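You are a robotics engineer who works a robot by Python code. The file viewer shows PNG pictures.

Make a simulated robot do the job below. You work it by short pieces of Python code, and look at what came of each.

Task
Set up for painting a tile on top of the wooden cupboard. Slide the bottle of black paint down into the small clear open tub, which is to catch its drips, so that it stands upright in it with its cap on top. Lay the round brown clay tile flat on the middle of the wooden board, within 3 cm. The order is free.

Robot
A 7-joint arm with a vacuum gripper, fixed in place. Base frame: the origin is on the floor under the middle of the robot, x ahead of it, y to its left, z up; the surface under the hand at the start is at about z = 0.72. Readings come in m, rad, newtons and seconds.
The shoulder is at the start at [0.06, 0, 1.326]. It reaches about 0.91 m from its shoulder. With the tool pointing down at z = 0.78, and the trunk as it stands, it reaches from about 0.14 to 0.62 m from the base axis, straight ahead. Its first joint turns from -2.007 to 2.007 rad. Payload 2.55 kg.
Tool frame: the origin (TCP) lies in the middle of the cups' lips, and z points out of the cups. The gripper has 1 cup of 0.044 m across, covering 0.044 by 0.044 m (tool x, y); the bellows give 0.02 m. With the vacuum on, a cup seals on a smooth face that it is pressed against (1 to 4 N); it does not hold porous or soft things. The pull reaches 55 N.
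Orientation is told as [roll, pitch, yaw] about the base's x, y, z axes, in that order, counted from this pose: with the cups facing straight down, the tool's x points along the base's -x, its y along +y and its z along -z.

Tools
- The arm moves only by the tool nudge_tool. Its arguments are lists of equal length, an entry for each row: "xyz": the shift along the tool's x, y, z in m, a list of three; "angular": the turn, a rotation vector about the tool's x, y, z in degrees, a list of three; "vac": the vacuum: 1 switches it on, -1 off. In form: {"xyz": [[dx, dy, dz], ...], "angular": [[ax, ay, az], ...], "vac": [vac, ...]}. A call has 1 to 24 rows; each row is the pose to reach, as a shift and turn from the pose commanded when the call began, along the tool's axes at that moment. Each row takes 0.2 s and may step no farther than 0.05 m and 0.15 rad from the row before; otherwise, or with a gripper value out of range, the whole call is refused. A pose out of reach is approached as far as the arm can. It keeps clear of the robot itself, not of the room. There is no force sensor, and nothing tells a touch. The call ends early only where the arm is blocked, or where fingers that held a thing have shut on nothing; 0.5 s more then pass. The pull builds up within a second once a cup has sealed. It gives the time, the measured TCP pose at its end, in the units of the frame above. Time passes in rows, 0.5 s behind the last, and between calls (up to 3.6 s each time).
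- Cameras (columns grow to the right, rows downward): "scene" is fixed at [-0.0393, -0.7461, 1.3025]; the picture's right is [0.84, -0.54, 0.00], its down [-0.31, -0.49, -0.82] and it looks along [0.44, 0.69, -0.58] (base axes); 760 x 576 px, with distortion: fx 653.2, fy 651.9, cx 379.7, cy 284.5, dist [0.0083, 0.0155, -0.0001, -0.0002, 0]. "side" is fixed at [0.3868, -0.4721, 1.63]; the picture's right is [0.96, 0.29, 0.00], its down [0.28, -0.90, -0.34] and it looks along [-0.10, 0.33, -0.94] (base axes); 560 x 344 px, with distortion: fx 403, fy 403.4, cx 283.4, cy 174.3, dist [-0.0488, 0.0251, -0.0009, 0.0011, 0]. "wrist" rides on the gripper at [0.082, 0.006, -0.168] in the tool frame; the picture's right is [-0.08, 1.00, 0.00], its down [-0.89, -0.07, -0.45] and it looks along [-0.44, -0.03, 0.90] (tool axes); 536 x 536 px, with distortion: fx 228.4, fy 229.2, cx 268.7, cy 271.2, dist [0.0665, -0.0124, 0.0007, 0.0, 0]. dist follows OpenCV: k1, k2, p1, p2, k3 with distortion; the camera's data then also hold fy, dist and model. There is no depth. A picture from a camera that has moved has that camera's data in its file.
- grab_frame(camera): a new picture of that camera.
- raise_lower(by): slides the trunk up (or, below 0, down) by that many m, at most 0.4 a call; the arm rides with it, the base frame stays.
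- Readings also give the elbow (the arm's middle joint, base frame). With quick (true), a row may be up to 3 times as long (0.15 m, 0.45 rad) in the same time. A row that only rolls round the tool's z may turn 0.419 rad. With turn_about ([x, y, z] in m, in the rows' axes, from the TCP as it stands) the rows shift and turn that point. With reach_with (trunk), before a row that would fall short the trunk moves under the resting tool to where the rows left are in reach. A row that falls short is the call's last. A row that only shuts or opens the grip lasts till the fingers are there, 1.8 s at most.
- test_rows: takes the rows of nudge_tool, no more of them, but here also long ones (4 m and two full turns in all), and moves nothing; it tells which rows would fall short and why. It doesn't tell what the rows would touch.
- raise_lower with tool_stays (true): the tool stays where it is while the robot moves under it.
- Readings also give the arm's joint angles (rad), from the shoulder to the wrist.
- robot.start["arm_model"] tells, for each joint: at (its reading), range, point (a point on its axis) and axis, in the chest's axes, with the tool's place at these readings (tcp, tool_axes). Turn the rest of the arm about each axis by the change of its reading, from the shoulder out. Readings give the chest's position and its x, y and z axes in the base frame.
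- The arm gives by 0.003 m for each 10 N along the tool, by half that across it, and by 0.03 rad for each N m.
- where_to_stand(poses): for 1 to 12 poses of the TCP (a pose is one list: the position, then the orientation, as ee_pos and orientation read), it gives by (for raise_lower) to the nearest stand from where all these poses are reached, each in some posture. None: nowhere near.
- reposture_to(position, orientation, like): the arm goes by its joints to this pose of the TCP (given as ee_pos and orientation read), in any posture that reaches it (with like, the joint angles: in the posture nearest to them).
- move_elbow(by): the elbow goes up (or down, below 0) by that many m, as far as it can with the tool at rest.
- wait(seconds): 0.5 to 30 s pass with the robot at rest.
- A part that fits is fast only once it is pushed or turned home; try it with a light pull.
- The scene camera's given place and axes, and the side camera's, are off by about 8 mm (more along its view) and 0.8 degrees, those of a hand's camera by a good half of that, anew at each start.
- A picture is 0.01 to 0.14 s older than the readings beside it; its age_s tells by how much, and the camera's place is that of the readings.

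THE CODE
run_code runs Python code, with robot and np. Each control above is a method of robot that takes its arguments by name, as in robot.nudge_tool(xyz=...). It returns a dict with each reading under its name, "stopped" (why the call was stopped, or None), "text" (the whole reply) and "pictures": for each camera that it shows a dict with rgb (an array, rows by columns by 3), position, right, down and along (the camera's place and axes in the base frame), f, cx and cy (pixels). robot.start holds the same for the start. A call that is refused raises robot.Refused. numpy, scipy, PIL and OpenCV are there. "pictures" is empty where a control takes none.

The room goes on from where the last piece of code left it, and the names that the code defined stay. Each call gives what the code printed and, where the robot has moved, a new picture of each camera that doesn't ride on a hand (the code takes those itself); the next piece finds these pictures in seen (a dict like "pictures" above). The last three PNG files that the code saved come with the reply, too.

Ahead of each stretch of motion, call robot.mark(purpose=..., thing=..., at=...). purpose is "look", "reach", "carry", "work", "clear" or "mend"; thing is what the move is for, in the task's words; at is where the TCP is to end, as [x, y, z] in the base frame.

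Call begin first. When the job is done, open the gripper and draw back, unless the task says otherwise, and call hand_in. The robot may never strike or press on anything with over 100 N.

Request:
begin()

```text
The code runs in /workdir/runs/start0.
time_s: 0.0
ee_pos: [0.2517, -0.3064, 1.078]
orientation: [0.001, 0.0, 0.001]
joint angles: [1.012, 0.319, 0.187, 2.046, 0.0, 0.59, -1.012]
elbow: [0.1408, -0.1318, 1.5959]
trunk travel left (down, up): [-0.878, 0.112]
chest position: [0.0004, -0.0009, 1.3262]
chest axes: [[1.0, 0.0002, 0.0], [-0.0002, 1.0, 0.0001], [0.0, -0.0001, 1.0]]
at 0 s; pictures: scene, side
```

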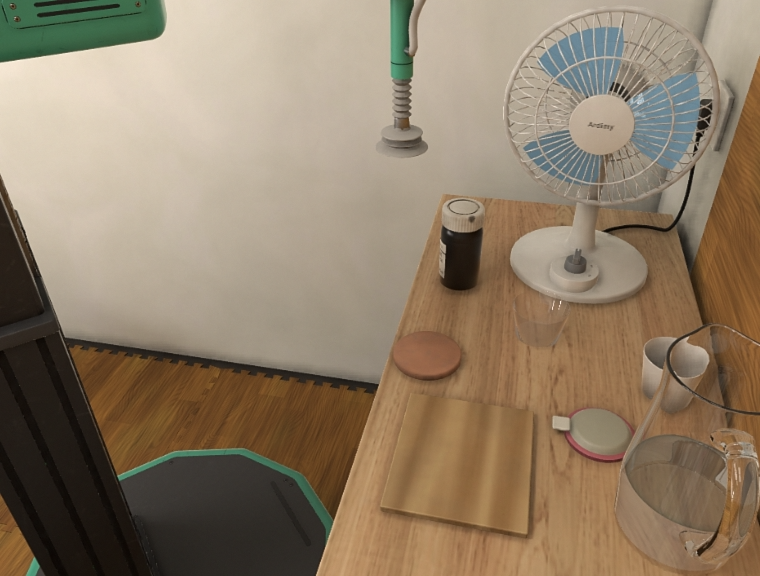

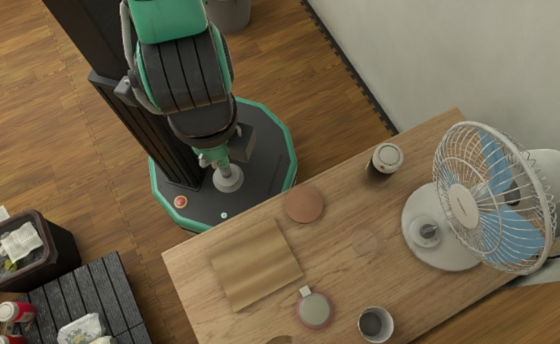

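```python
import cv2, numpy as np
from PIL import Image
print(robot.start.keys())
print(robot.start['arm_model'])
P={}
for c in ['scene','side','wrist']:
    r=robot.grab_frame(camera=c)
    p=r['pictures'][c]; P[c]=p
    print(c,{k:v for k,v in p.items() if k!='rgb'})
def save(img,name,box=None,s=1):
    im=Image.fromarray(np.asarray(img).astype(np.uint8))
    if box: im=im.crop(box)
    im=im.resize((int(im.width*s),int(im.height*s)),Image.BICUBIC)
    im.save(name)
save(P['wrist']['rgb'],'w.png',None,2)
save(P['scene']['rgb'],'sc.png',(360,170,660,400),4)
save(P['side']['rgb'],'si.png',(190,120,450,344),4)
```

```text
dict_keys(['stopped', 'text', 'time_s', 'ee_pos', 'orientation', 'joint angles', 'elbow', 'trunk travel left (down, up)', 'chest position', 'chest axes', 'pictures', 'arm_model'])
{'at': [1.01247, 0.3194, 0.18745, 2.04483, -0.00017, 0.58992, -1.01264], 'range': [[-1.95477, 1.95477], [-0.31416, 2.70526], [-0.45379, 1.65806], [0.03491, 2.56563], [-2.86234, 2.86234], [-2.00713, 0.95993], [-3.00197, 3.00197]], 'point': [[0.06, 0.0001, -0.0998], [0.06, 0.0002, 0.0002], [0.086, -0.0416, 0.1492], [0.1429, -0.1327, 0.269], [0.1885, -0.2056, 0.2048], [0.2519, -0.3071, 0.0261], [0.2519, -0.3071, -0.0439]], 'axis': [[0.0, -0.0001, -1.0], [0.8482, 0.5297, 0.0], [0.8482, 0.5297, 0.0], [0.8482, 0.5297, 0.0], [0.2947, -0.4719, -0.8309], [0.8481, 0.5298, -0.0001], [0.0, -0.0002, -1.0]], 'slides': [False, False, False, False, False, False, False], 'tcp': [0.2519, -0.3072, -0.2469], 'tool_axes': [[-1.0, -0.0002, 0.0], [-0.0002, 1.0, -0.0002], [0.0, -0.0002, -1.0]]}
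scene {'position': array([-0.0393, -0.7461,  1.3025]), 'right': array([ 0.8445, -0.5355,  0.    ]), 'down': array([-0.3086, -0.4866, -0.8173]), 'along': array([ 0.4377,  0.6902, -0.5762]), 'f': 653.2, 'cx': 379.7, 'cy': 284.5, 'fy': 651.9, 'dist': array([ 0.0083,  0.0155, -0.0001, -0.0002,  0.    ]), 'model': 'radial', 'age_s': 0.133}
side {'position': array([ 0.3868, -0.4721,  1.63  ]), 'right': array([0.956 , 0.2934, 0.    ]), 'down': array([ 0.2756, -0.8981, -0.3428]), 'along': array([-0.1006,  0.3277, -0.9394]), 'f': 403.0, 'cx': 283.4, 'cy': 174.3, 'fy': 403.4, 'dist': array([-0.0488,  0.0251, -0.0009,  0.0011,  0.    ]), 'model': 'radial', 'age_s': 0.134}
wrist {'position': array([ 0.1693, -0.3003,  1.2471]), 'right': array([7.850e-02, 9.969e-01, 8.000e-04]), 'down': array([ 0.8924, -0.0706,  0.4458]), 'along': array([ 0.4445, -0.0343, -0.8951]), 'f': 228.4, 'cx': 268.7, 'cy': 271.2, 'fy': 229.2, 'dist': array([ 0.0665, -0.0124,  0.0007,  0.    ,  0.    ]), 'model': 'radial', 'age_s': 0.112}
at 0 s; pictures: w.png, sc.png, si.png
```

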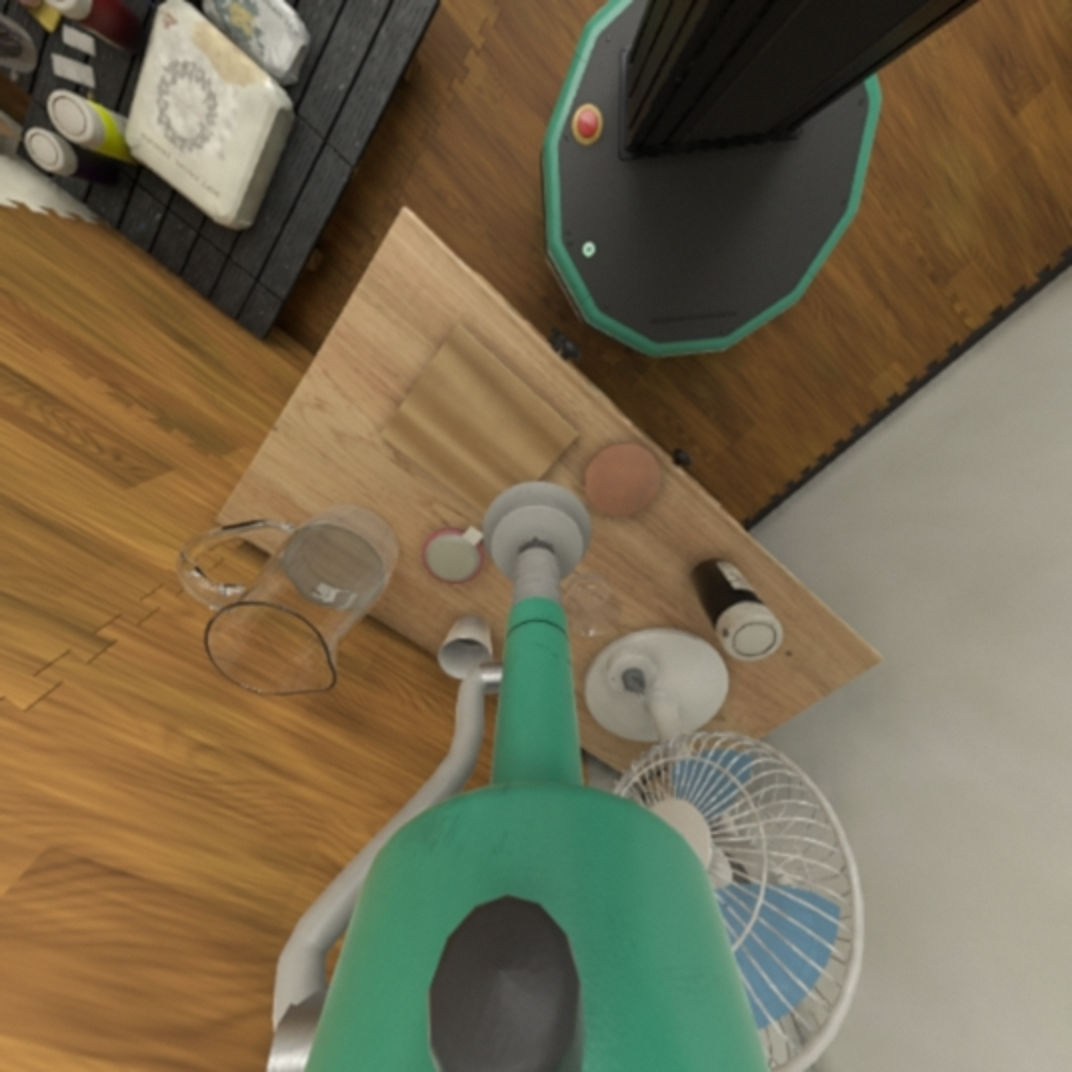

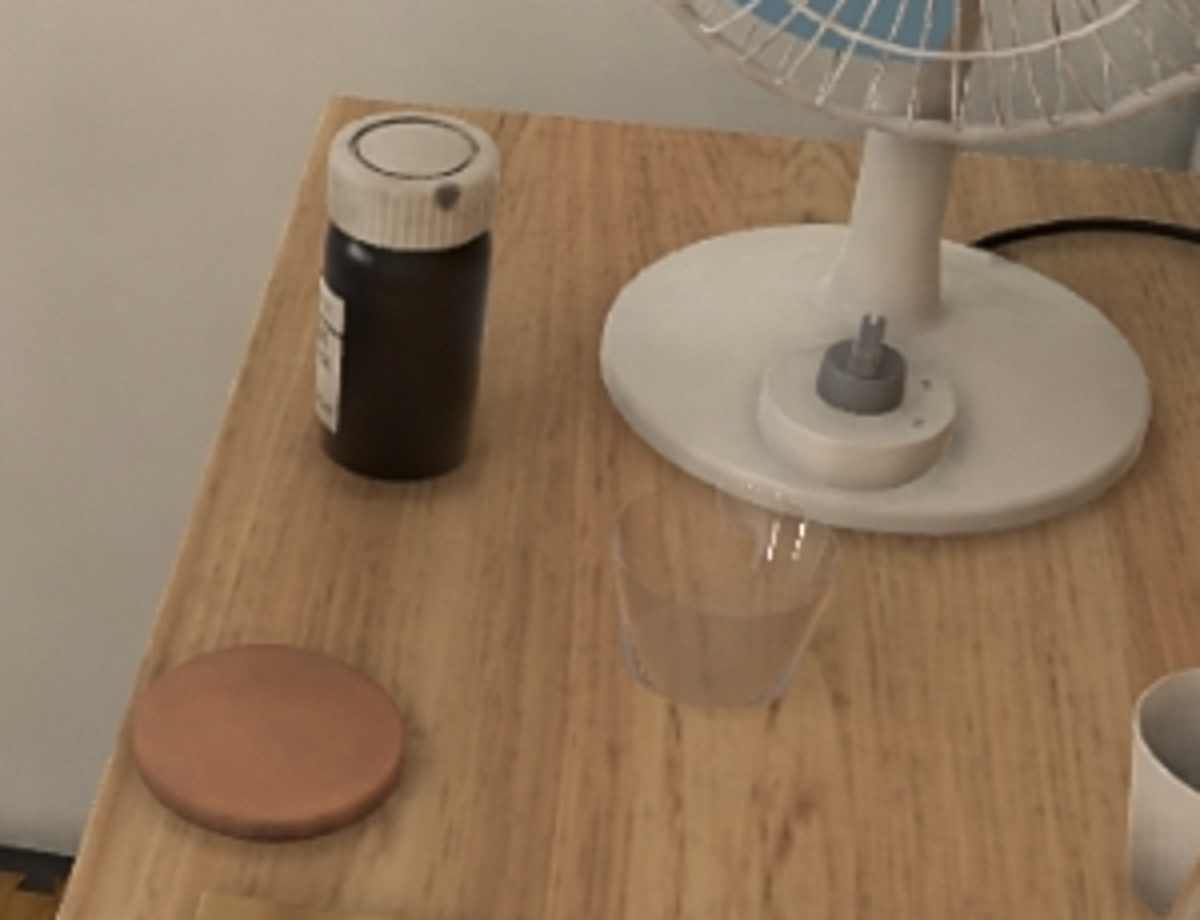

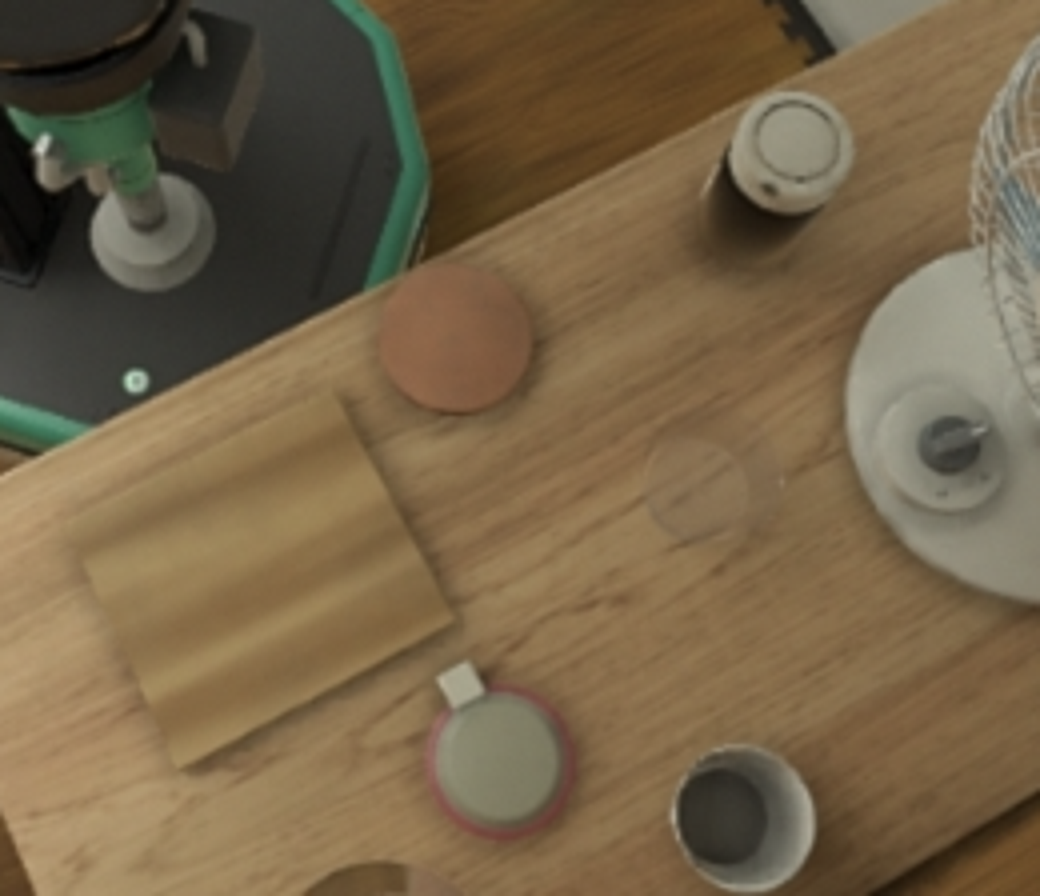

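```python
def avg(c,n=8):
    ps=[robot.grab_frame(camera=c)['pictures'][c] for i in range(n)]
    p=dict(ps[0]); a=np.array([q['rgb'] for q in ps]).astype(float)
    p['rgb']=a.mean(0); p['sd']=a.std(0).mean()
    return p
A0={c:avg(c) for c in ['scene','side','wrist']}
print([A0[c]['sd'] for c in A0])
from PIL import ImageDraw
def zoom(img,name,box,s,grid=10,contrast=None,pts=None,curves=None):
    x0,y0,x1,y1=box
    a=np.asarray(img,float)[y0:y1,x0:x1]
    if contrast:
        m=a.mean((0,1)); a=(a-m)*contrast+128
    a=cv2.resize(a.astype(np.float32),None,fx=s,fy=s,interpolation=cv2.INTER_CUBIC)
    im=Image.fromarray(np.clip(a,0,255).astype(np.uint8)); d=ImageDraw.Draw(im)
    f=lambda u,v:((u-x0+.5)*s,(v-y0+.5)*s)
    if grid:
        for x in range((x0//grid+1)*grid,x1,grid):
            X=f(x,0)[0]; d.line([X,0,X,8],fill=(0,255,255)); d.text((X+2,8),str(x),fill=(0,255,255))
        for y in range((y0//grid+1)*grid,y1,grid):
            Y=f(0,y)[1]; d.line([0,Y,8,Y],fill=(0,255,255)); d.text((10,Y-5),str(y),fill=(0,255,255))
        for x in range((x0//grid+1)*grid,x1,grid):
            for y in range((y0//grid+1)*grid,y1,grid):
                X,Y=f(x,y); d.ellipse([X-1,Y-1,X+1,Y+1],fill=(0,255,255))
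    if pts is not None:
        for u,v in pts:
            X,Y=f(u,v); d.line([X-5,Y,X+5,Y],fill=(255,0,0)); d.line([X,Y-5,X,Y+5],fill=(255,0,0))
    if curves is not None:
        for cu in curves:
            for u,v in cu:
                X,Y=f(u,v); d.ellipse([X-1,Y-1,X+1,Y+1],fill=(255,0,0))
    im.save(name)
zoom(A0['wrist']['rgb'],'a.png',(180,90,450,380),4,20)
zoom(A0['scene']['rgb'],'b.png',(360,300,720,560),3,20)
zoom(A0['side']['rgb'],'c.png',(150,90,480,344),4,20)
```

```text
[np.float64(0.7295060669745032), np.float64(0.6904263487474269), np.float64(5.084752930448406)]
at 0 s; pictures: a.png, b.png, c.png
```

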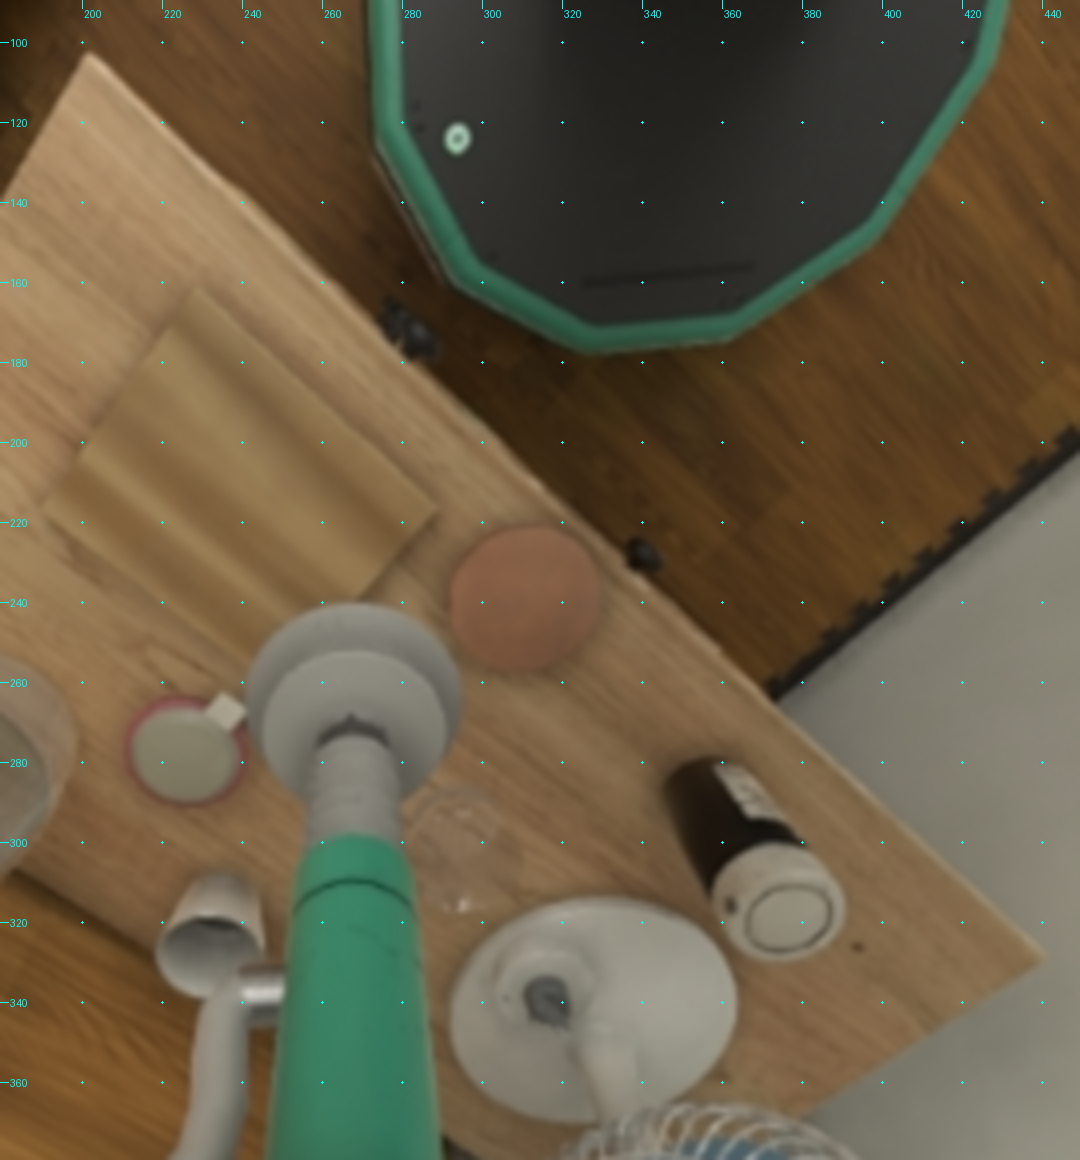

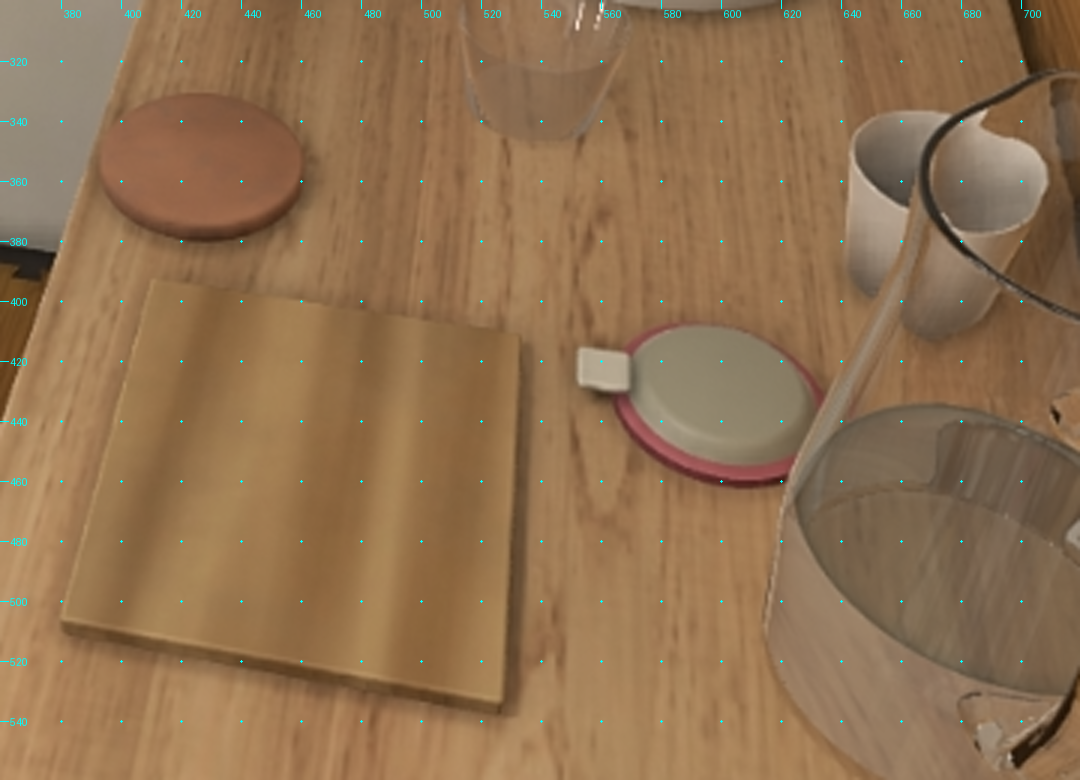

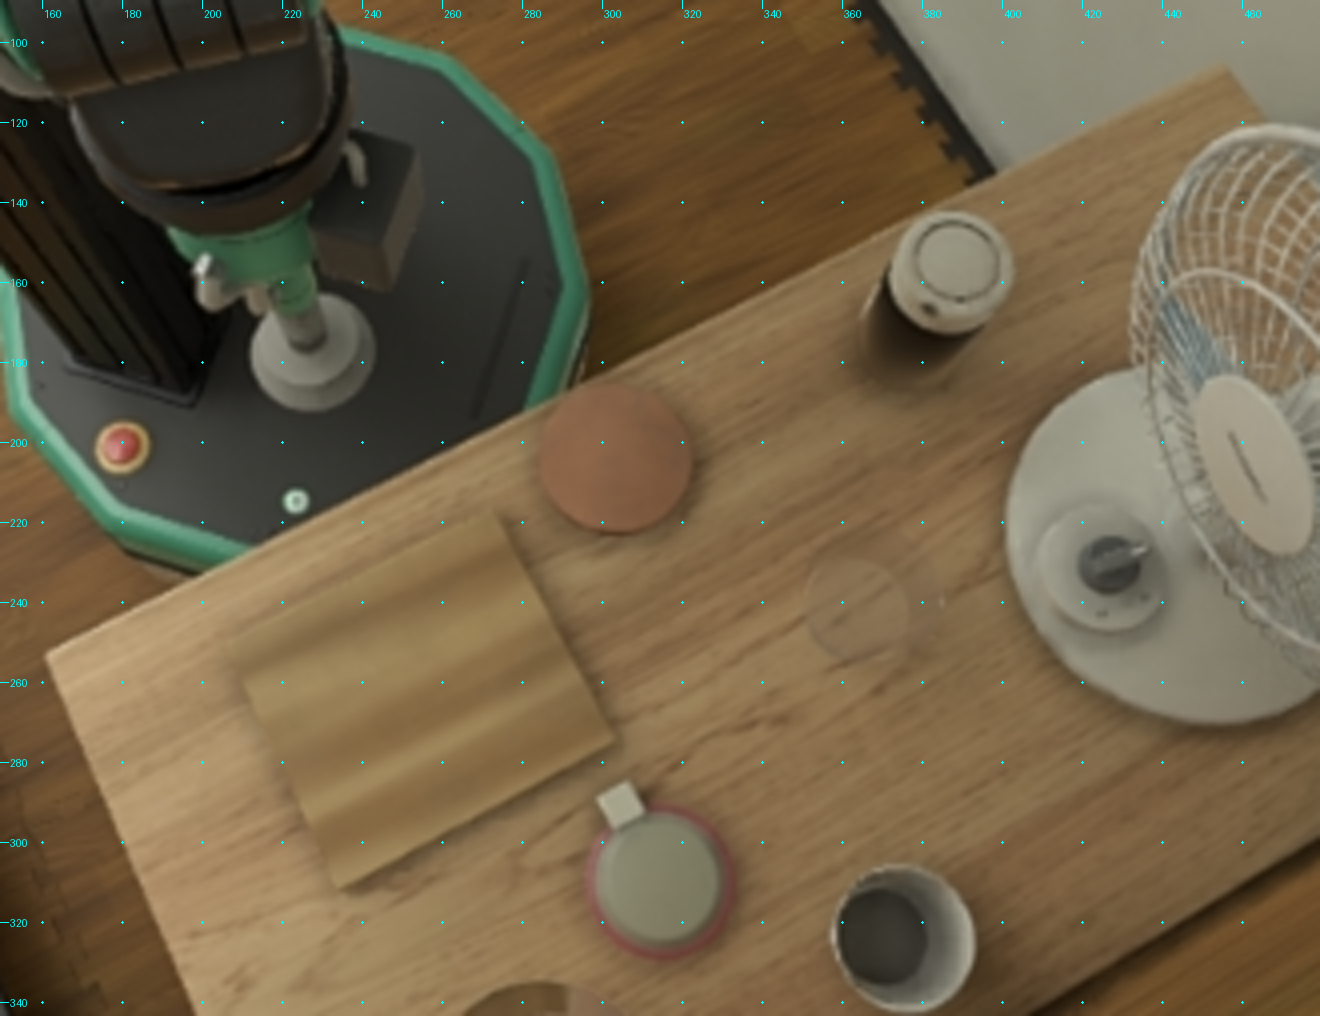

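```python
zoom(A0['scene']['rgb'],'a.png',(360,100,500,300),6,10)
zoom(A0['scene']['rgb'],'b.png',(500,275,590,360),12,10,contrast=2.5)
zoom(A0['side']['rgb'],'c.png',(335,210,400,270),16,10,contrast=5)
```

```text
at 0 s; pictures: a.png, b.png, c.png
```

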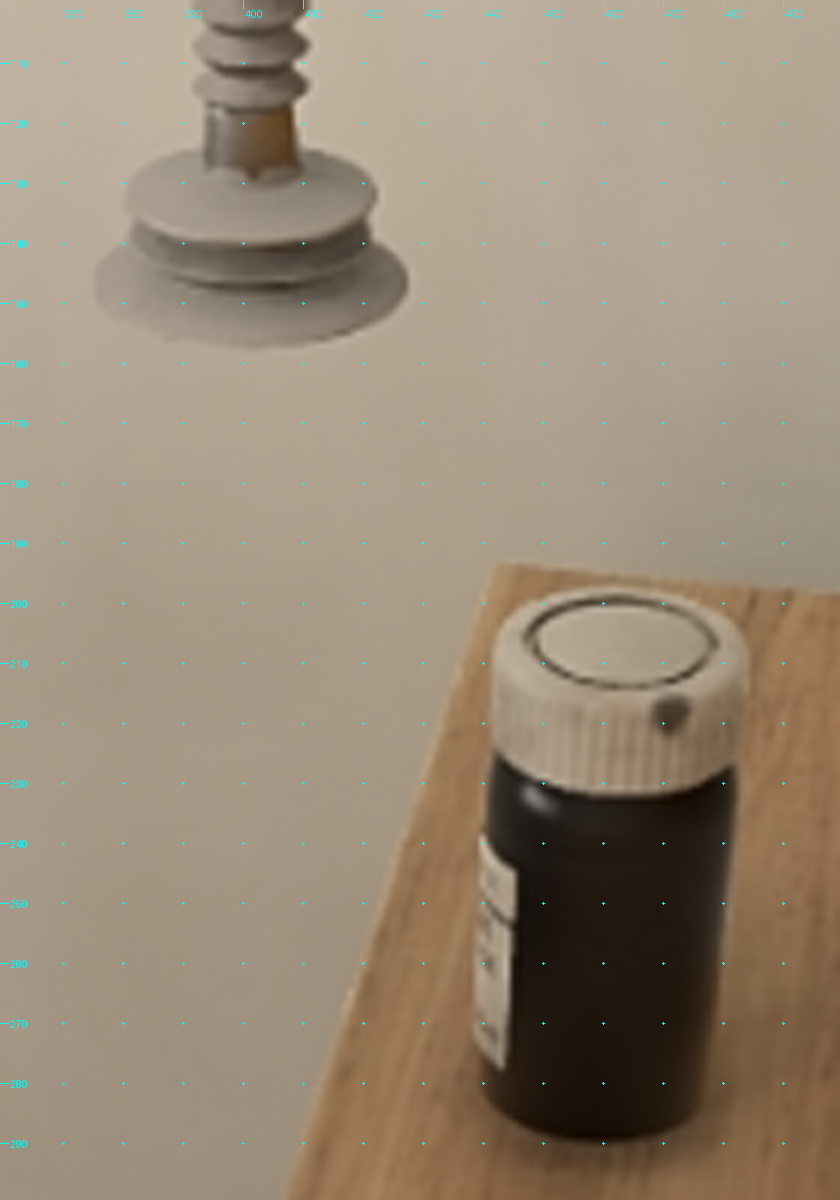

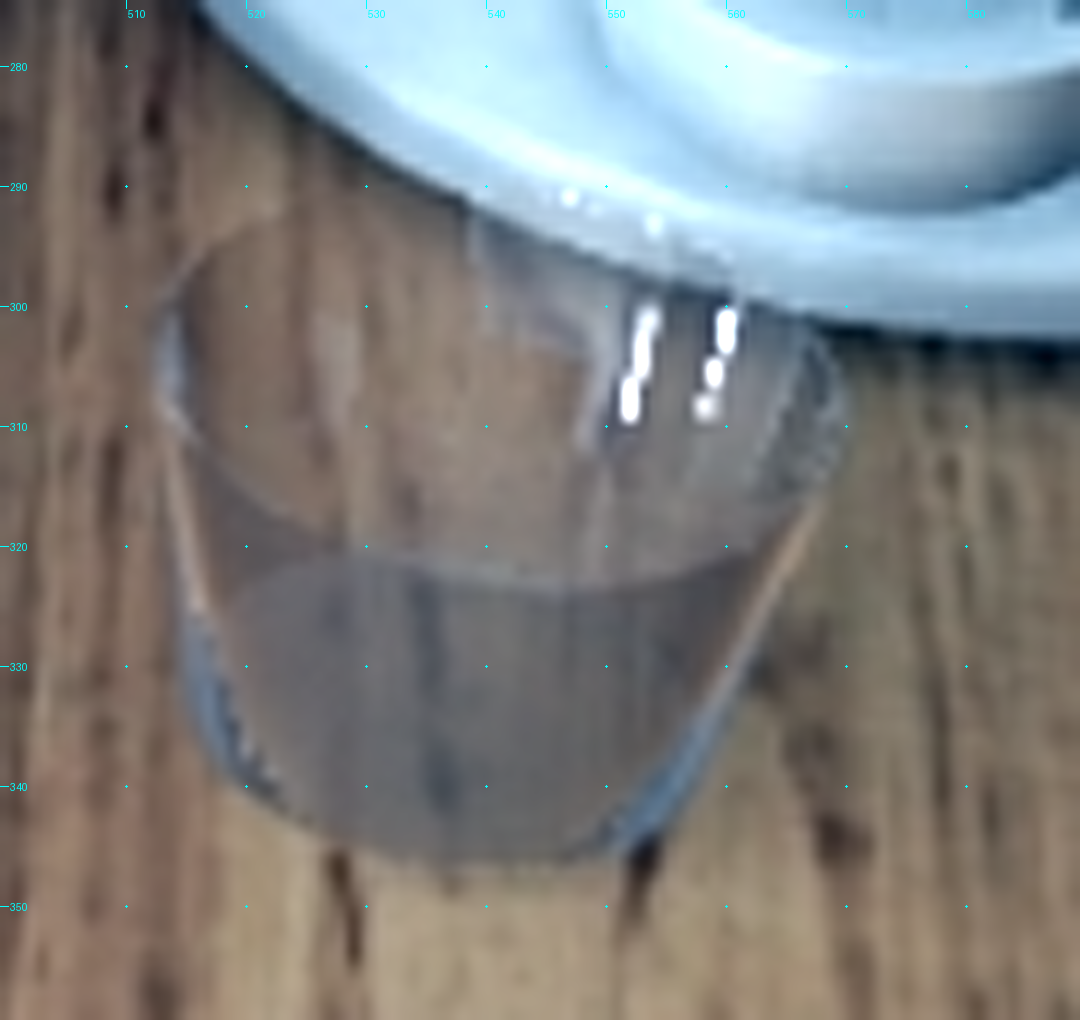

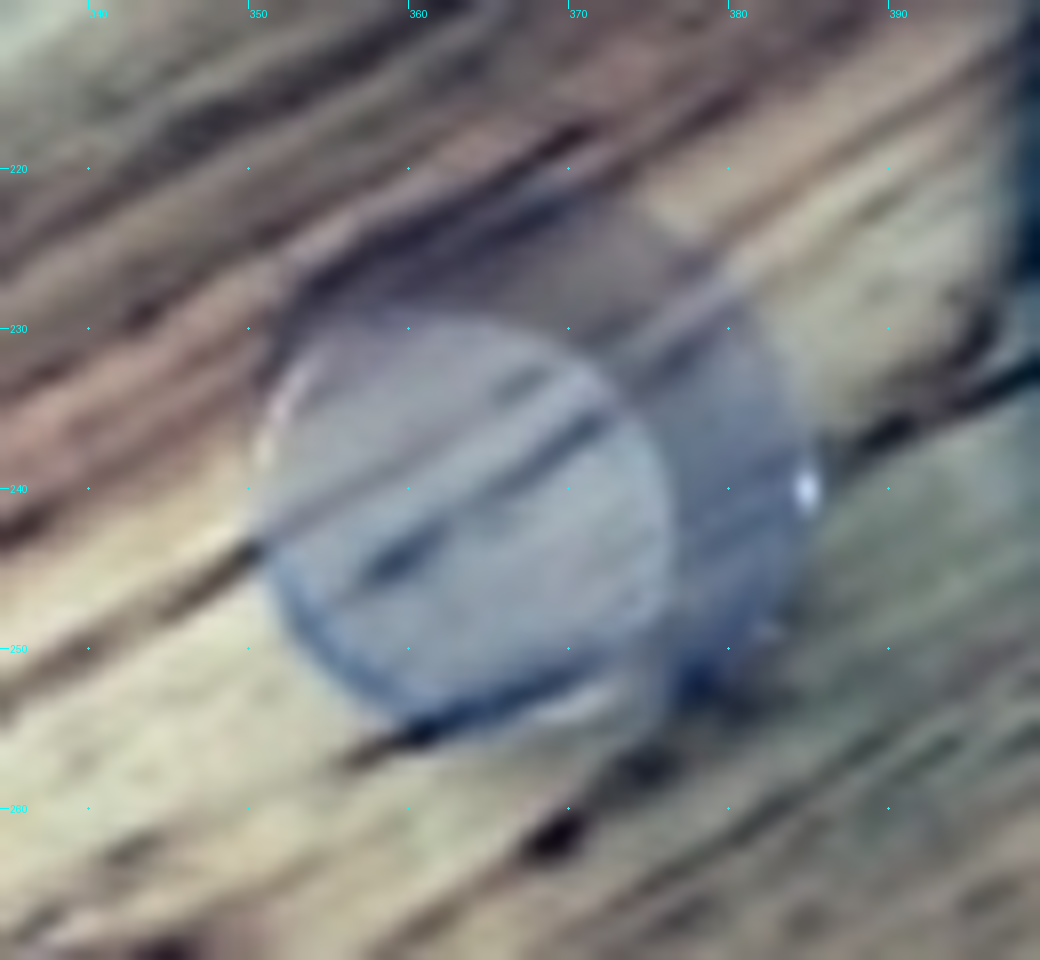

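```python
from scipy.spatial.transform import Rotation as Rot
from scipy.optimize import least_squares
def camR(p):
    R=np.array([p['right'],p['down'],p['along']]).T
    U,_,V=np.linalg.svd(R); return U@V
def proj(p,X,d=np.zeros(6)):
    R=camR(p); t=p['position']+R@d[:3]; R=R@Rot.from_rotvec(d[3:]).as_matrix()
    Y=(np.atleast_2d(X)-t)@R
    x=Y[:,0]/Y[:,2]; y=Y[:,1]/Y[:,2]; k1,k2,p1,p2,k3=p['dist']; r2=x*x+y*y
    g=1+k1*r2+k2*r2**2+k3*r2**3
    xd=x*g+2*p1*x*y+p2*(r2+2*x*x); yd=y*g+p1*(r2+2*y*y)+2*p2*x*y
    return np.c_[p['f']*xd+p['cx'],p['fy']*yd+p['cy']]
def ray(p,uv,d=np.zeros(6)):
    R=camR(p); t=p['position']+R@d[:3]; R=R@Rot.from_rotvec(d[3:]).as_matrix()
    K=np.array([[p['f'],0,p['cx']],[0,p['fy'],p['cy']],[0,0,1]])
    n=cv2.undistortPoints(np.array(uv,float).reshape(-1,1,2),K,np.array(p['dist'])).reshape(-1,2)
    return t,np.c_[n,np.ones(len(n))]@R.T
def onz(p,uv,z,d=np.zeros(6)):
    t,v=ray(p,uv,d); return t+v*((z-t[2])/v[:,2])[:,None]
V={'scene':(A0['scene'],'scene'),'side':(A0['side'],'side'),'w0':(A0['wrist'],'wrist')}
obs={
'C1':{'w0':(202,102.5),'side':(161,253.25)},
'C2':{'w0':(441,329),'side':(456,105.5),'scene':(442.3,193.3)},
'B1':{'w0':(228.75,161),'side':(206.5,250.75),'scene':(380.2,505.8)},
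'B2':{'w0':(288.5,217.75),'side':(273,217),'scene':(410.2,392.8)},
'B3':{'side':(303,274),'scene':(532.8,411.5)},
'B4':{'w0':(190,217),'side':(234.25,311.5),'scene':(526.5,534.2)},
'tile':{'w0':(310.75,239),'side':(303.25,203.7),'scene':(426.5,352.8)},
'cap':{'w0':(376.5,319),'side':(388.5,154.5),'scene':(463,206.5)},
'dot':{'w0':(362.25,315.75),'side':(381.75,166.75),'scene':(471.2,218.5)},
'tab':{'w0':(235.75,267.5),'side':(304.75,290.75),'scene':(560.8,421.8)},
'light':{'w0':(293.75,124),'side':(223.5,214.75)},
'red':{'w0':(293,61),'side':(180,201)},
}
tcp0=np.array(robot.start['ee_pos'])
known=[('scene',tcp0,(401.5,146.3)),('side',tcp0,(227.75,177.5))]
def BA(obs,known,extra=None):
    names=list(obs)
    x0=np.r_[np.zeros(18),np.concatenate([onz(V[list(obs[n])[0]][0],obs[n][list(obs[n])[0]],0.73)[0] for n in names])]
    def un(x): return {'scene':x[:6],'side':x[6:12],'wrist':x[12:18]},{n:x[18+3*i:21+3*i] for i,n in enumerate(names)}
    def res(x):
        D,X=un(x); r=[]
        for c,k in [('scene',1),('side',1),('wrist',.55)]:
            r+=list(D[c]/(k*np.array([.005,.005,.008,.009,.009,.009])))
        for n in names:
            for v,uv in obs[n].items():
                r+=list((proj(V[v][0],X[n],D[V[v][1]])[0]-uv)/0.6)
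        for v,Xk,uv in known: r+=list((proj(V[v][0],Xk,D[V[v][1]])[0]-uv)/0.9)
        r+=[(X['C1'][2]-X['C2'][2])/.001]+[(X['B1'][2]-X[b][2])/.001 for b in ['B2','B3','B4']]
        r+=[(X['C1'][2]-.72)/.008]
        if extra: r+=list(extra(D,X))
        return np.array(r)
    s=least_squares(res,x0,x_scale=0.01)
    D,X=un(s.x); sd=np.sqrt(np.diag(np.linalg.inv(s.jac.T@s.jac))); _,SX=un(sd)
    print('cost',2*s.cost,'dof',len(s.fun)-len(s.x))
    for c in D: print(c,D[c].round(4))
    for n in names: print(n,X[n].round(4),SX[n].round(4),{v:(proj(V[v][0],X[n],D[V[v][1]])[0]-uv).round(1).tolist() for v,uv in obs[n].items()})
    for v,Xk,uv in known: print(v,(proj(V[v][0],Xk,D[V[v][1]])[0]-uv).round(1))
    return D,X
D,X=BA(obs,known)
def circ(c,r,n=60):
    a=np.linspace(0,2*np.pi,n,endpoint=False); return np.array(c)+np.c_[r*np.cos(a),r*np.sin(a),0*a]
zoom(A0['wrist']['rgb'],'a.png',(230,230,330,330),10,10,curves=[proj(A0['wrist'],circ(tcp0,.022),D['wrist'])],contrast=2)
zoom(A0['scene']['rgb'],'b.png',(365,110,440,170),10,10,curves=[proj(A0['scene'],circ(tcp0,.022),D['scene'])])
zoom(A0['side']['rgb'],'c.png',(200,150,260,205),12,10,curves=[proj(A0['side'],circ(tcp0,.022),D['side'])])
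```

```text
cost 17.923555494904143 dof 37
scene [-0.0043 -0.0023  0.0061  0.0011 -0.009   0.0083]
side [ 0.0016 -0.0013 -0.0027 -0.0008 -0.0013  0.0014]
wrist [ 0.0001  0.0017 -0.0015 -0.0046  0.0017 -0.0007]
C1 [ 0.0793 -0.4166  0.7173] [0.0025 0.0023 0.005 ] {'w0': [-0.2, -0.1], 'side': [0.2, -0.1]}
C2 [0.6619 0.16   0.7173] [0.0052 0.0062 0.0051] {'w0': [-0.0, 0.3], 'side': [-0.2, -0.3], 'scene': [0.1, 0.2]}
B1 [ 0.1779 -0.3814  0.7284] [0.0018 0.0021 0.0041] {'w0': [-0.1, 0.7], 'side': [-0.3, -0.3], 'scene': [-0.2, 0.2]}
B2 [ 0.2975 -0.2633  0.7282] [0.0019 0.0023 0.0041] {'w0': [0.3, -1.1], 'side': [-0.2, -0.3], 'scene': [0.8, -0.2]}
B3 [ 0.4006 -0.368   0.7285] [0.0026 0.0021 0.0041] {'side': [0.2, 0.4], 'scene': [-0.3, -0.0]}
B4 [ 0.2816 -0.4864  0.7284] [0.0021 0.0023 0.0042] {'w0': [-0.1, -0.1], 'side': [0.2, 0.2], 'scene': [-0.1, -0.0]}
tile [ 0.356  -0.2135  0.7286] [0.0023 0.0026 0.0042] {'w0': [-0.1, 0.6], 'side': [-0.0, 0.2], 'scene': [-0.4, 0.1]}
cap [ 0.5031 -0.0926  0.8497] [0.0031 0.0033 0.0033] {'w0': [0.1, -0.1], 'side': [0.1, 0.3], 'scene': [-0.1, -0.1]}
dot [ 0.4955 -0.1216  0.8458] [0.003  0.003  0.0033] {'w0': [0.1, -0.1], 'side': [0.0, 0.1], 'scene': [0.0, -0.1]}
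tab [ 0.413  -0.4008  0.7331] [0.0026 0.0022 0.0043] {'w0': [0.0, 0.1], 'side': [-0.1, -0.1], 'scene': [0.0, 0.0]}
light [ 0.0859 -0.2024  0.2731] [0.0047 0.0051 0.0258] {'w0': [0.0, 0.0], 'side': [-0.0, 0.0]}
red [-0.0748 -0.2026  0.2822] [0.0099 0.0059 0.0336] {'w0': [0.0, 0.0], 'side': [-0.0, 0.0]}
scene [ 0.1 -0.1]
side [ 0.1 -0.4]
at 0 s; pictures: a.png, b.png, c.png
```

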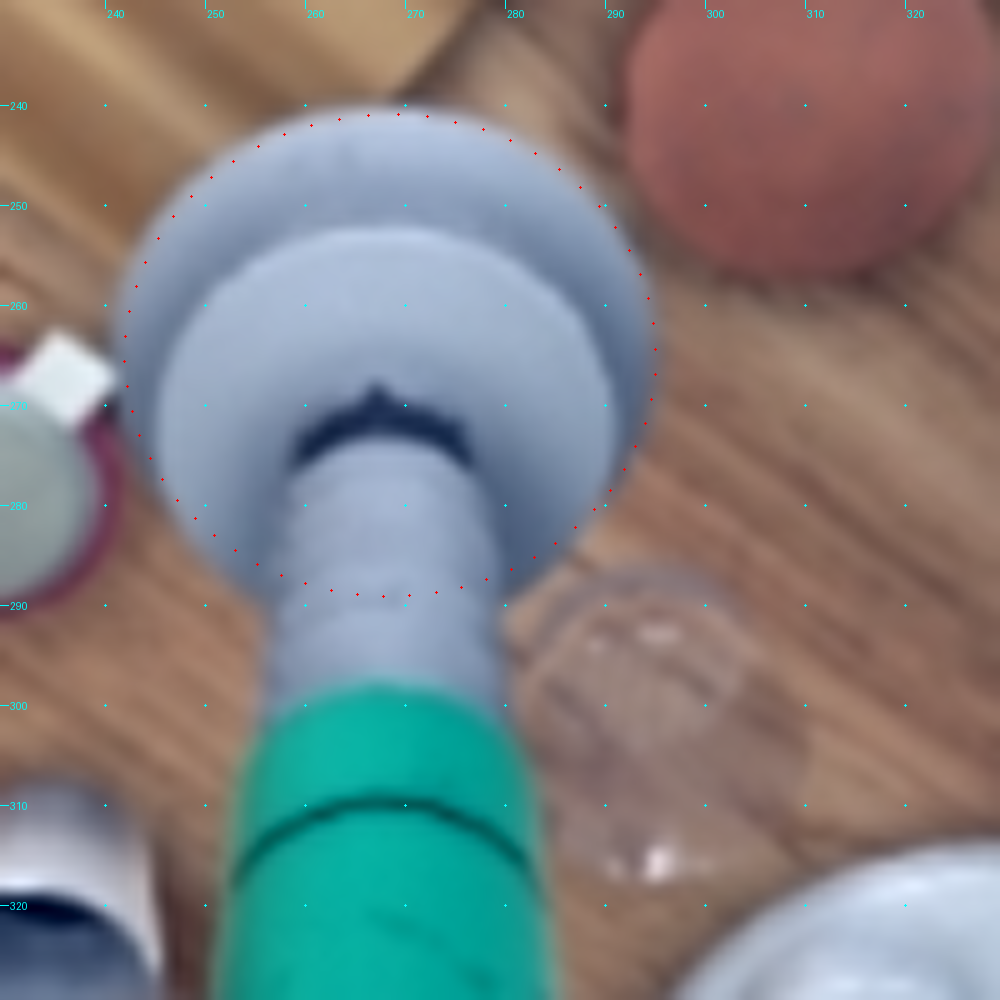

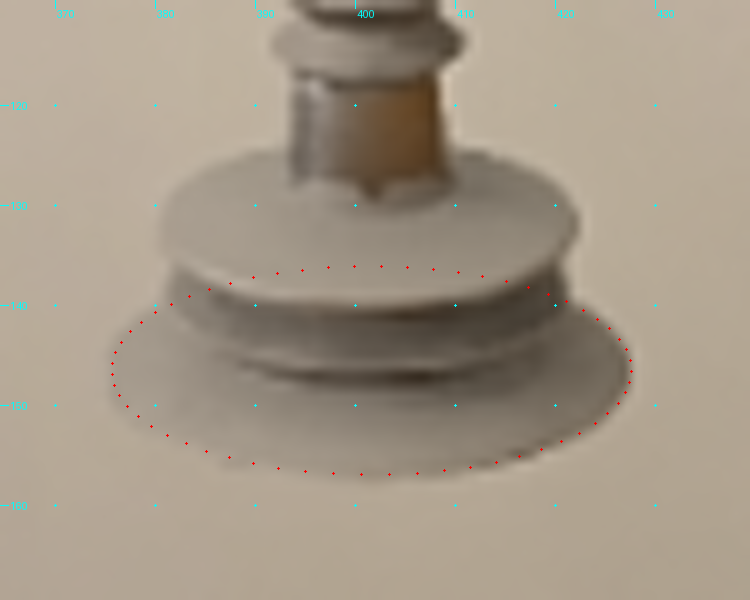

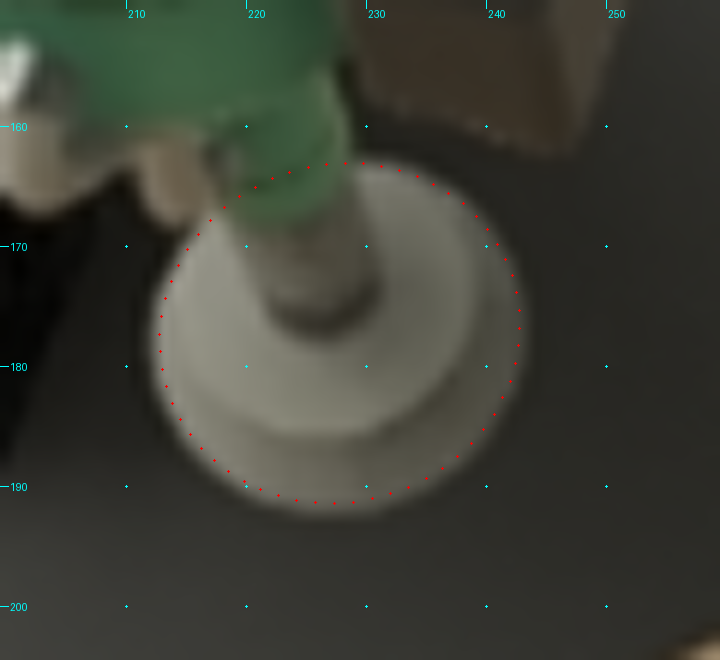

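```python
def uz(pts,box,s): return np.array(pts,float)/s+np.array(box[:2])-.5
def fitcirc(data,x0,zfix=None):
    def res(x):
        r=[]
        for v,uv in data:
            z=x[2] if zfix is None else zfix
            Q=proj(V[v][0],circ([x[0],x[1],z],x[3],720),D[V[v][1]])
            cnt=Q.astype(np.float32).reshape(-1,1,2)
            for q in uv:
                i=np.argmin(((Q-q)**2).sum(1)); t=Q[(i+1)%720]-Q[i-1]; t/=np.linalg.norm(t)
                r.append(t[0]*(q-Q[i])[1]-t[1]*(q-Q[i])[0])
        return r
    s=least_squares(res,x0,x_scale=.01); print(s.x.round(4),np.std(s.fun).round(2)); return s.x
rim_sc=uz([(158,350),(200,255),(270,210),(570,197),(655,222),(845,400),(820,485),(700,570),(550,590),(330,545),(200,450)],(500,275),12)
rim_si=uz([(250,430),(300,275),(550,190),(720,265),(815,490),(780,625),(560,720)],(335,210),16)
rim=fitcirc([('scene',rim_sc),('side',rim_si)],[.5,-.26,.78,.037])
fitcirc([('scene',rim_sc)],rim,rim[2]);fitcirc([('side',rim_si)],rim,rim[2])
b_si=uz([(262,540),(330,670),(450,742),(672,520),(600,375),(430,312)],(335,210),16)
b_sc=uz([(190,700),(230,780),(330,840),(480,866),(620,850),(690,790)],(500,275),12)
tb=fitcirc([('scene',b_sc),('side',b_si)],[.5,-.26,.72,.03])
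bb_sc=uz([(478,1090),(520,1127),(600,1142),(670,1128),(705,1095)],(360,100),6)
fitcirc([('scene',bb_sc)],[.5,-.09,.72,.03],.72)
cap=X['cap']
cur=lambda v:[proj(V[v][0],circ([cap[0],cap[1],z],r),D[V[v][1]]) for z,r in [(cap[2],.0225),(cap[2]-.008,.031),(cap[2]-.03,.031),(.722,.03)]]
zoom(A0['scene']['rgb'],'a.png',(420,185,500,300),9,10,curves=cur('scene'))
zoom(A0['side']['rgb'],'b.png',(350,130,420,200),12,10,curves=cur('side'))
zoom(A0['scene']['rgb'],'c.png',(480,0,760,320),3,20)
def tri(o):
    s=least_squares(lambda x:np.concatenate([proj(V[v][0],x,D[V[v][1]])[0]-uv for v,uv in o.items()]),[.5,-.2,.9]); return s.x.round(4),s.fun.round(1)
print('fan hub',tri({'scene':(601,124),'side':(462.5,205.5)}))
```

```text
[ 0.5121 -0.2576  0.7699  0.0377] 0.36
[ 0.5121 -0.2576  0.7699  0.0377] 0.21
[ 0.5121 -0.2576  0.7699  0.0378] 0.52
[ 0.5114 -0.2585  0.7238  0.0296] 0.35
[ 0.5057 -0.0894  0.7126  0.0303] 0.08
fan hub (array([ 0.6208, -0.2119,  0.9862]), array([ 0.2,  0.1, -0.1, -0.3]))
at 0 s; pictures: a.png, b.png, c.png
```

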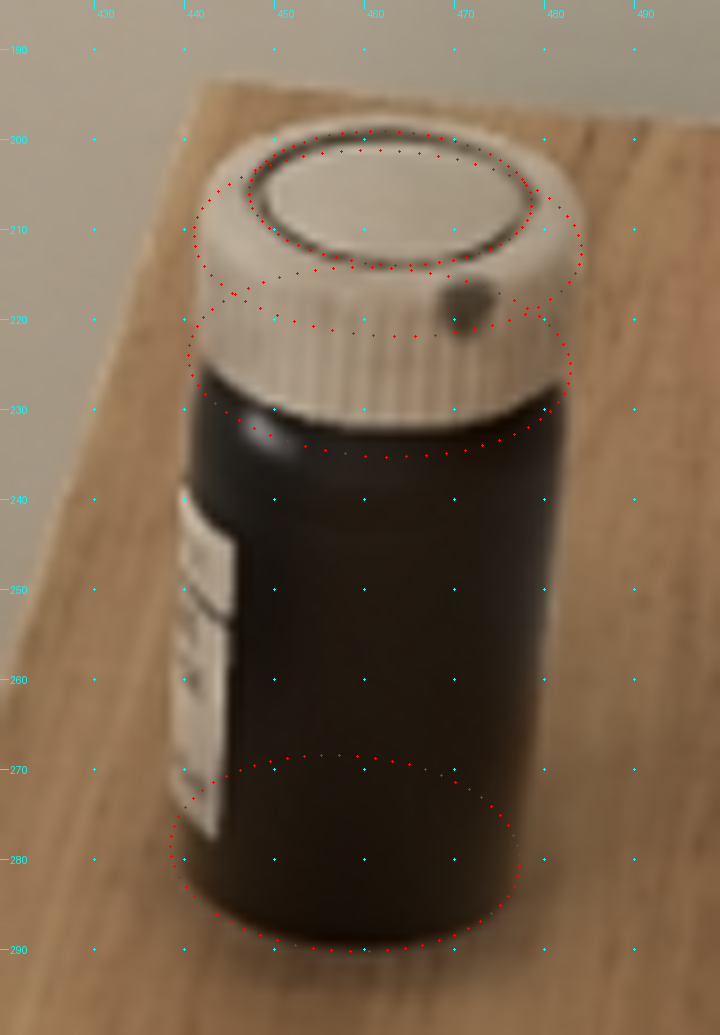

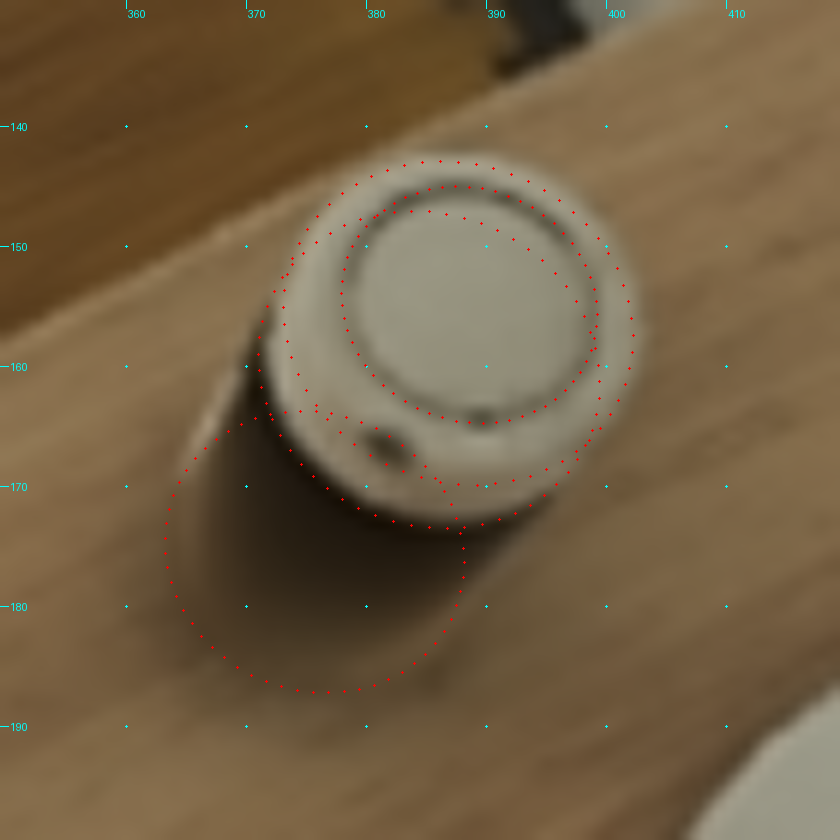

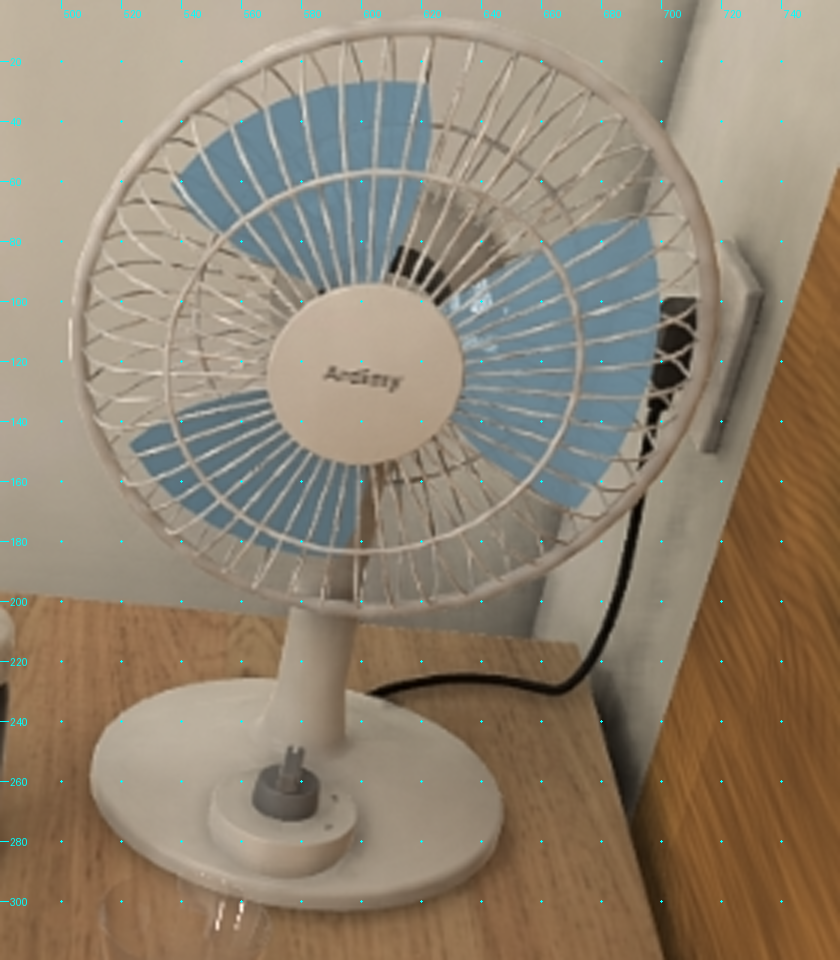

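```python
zoom(A0['side']['rgb'],'a.png',(400,100,560,300),5,20)
zoom(A0['wrist']['rgb'],'b.png',(280,340,460,536),5,20)
zoom(A0['side']['rgb'],'c.png',(100,0,300,220),5,20)
```

```text
at 0 s; pictures: a.png, b.png, c.png
```

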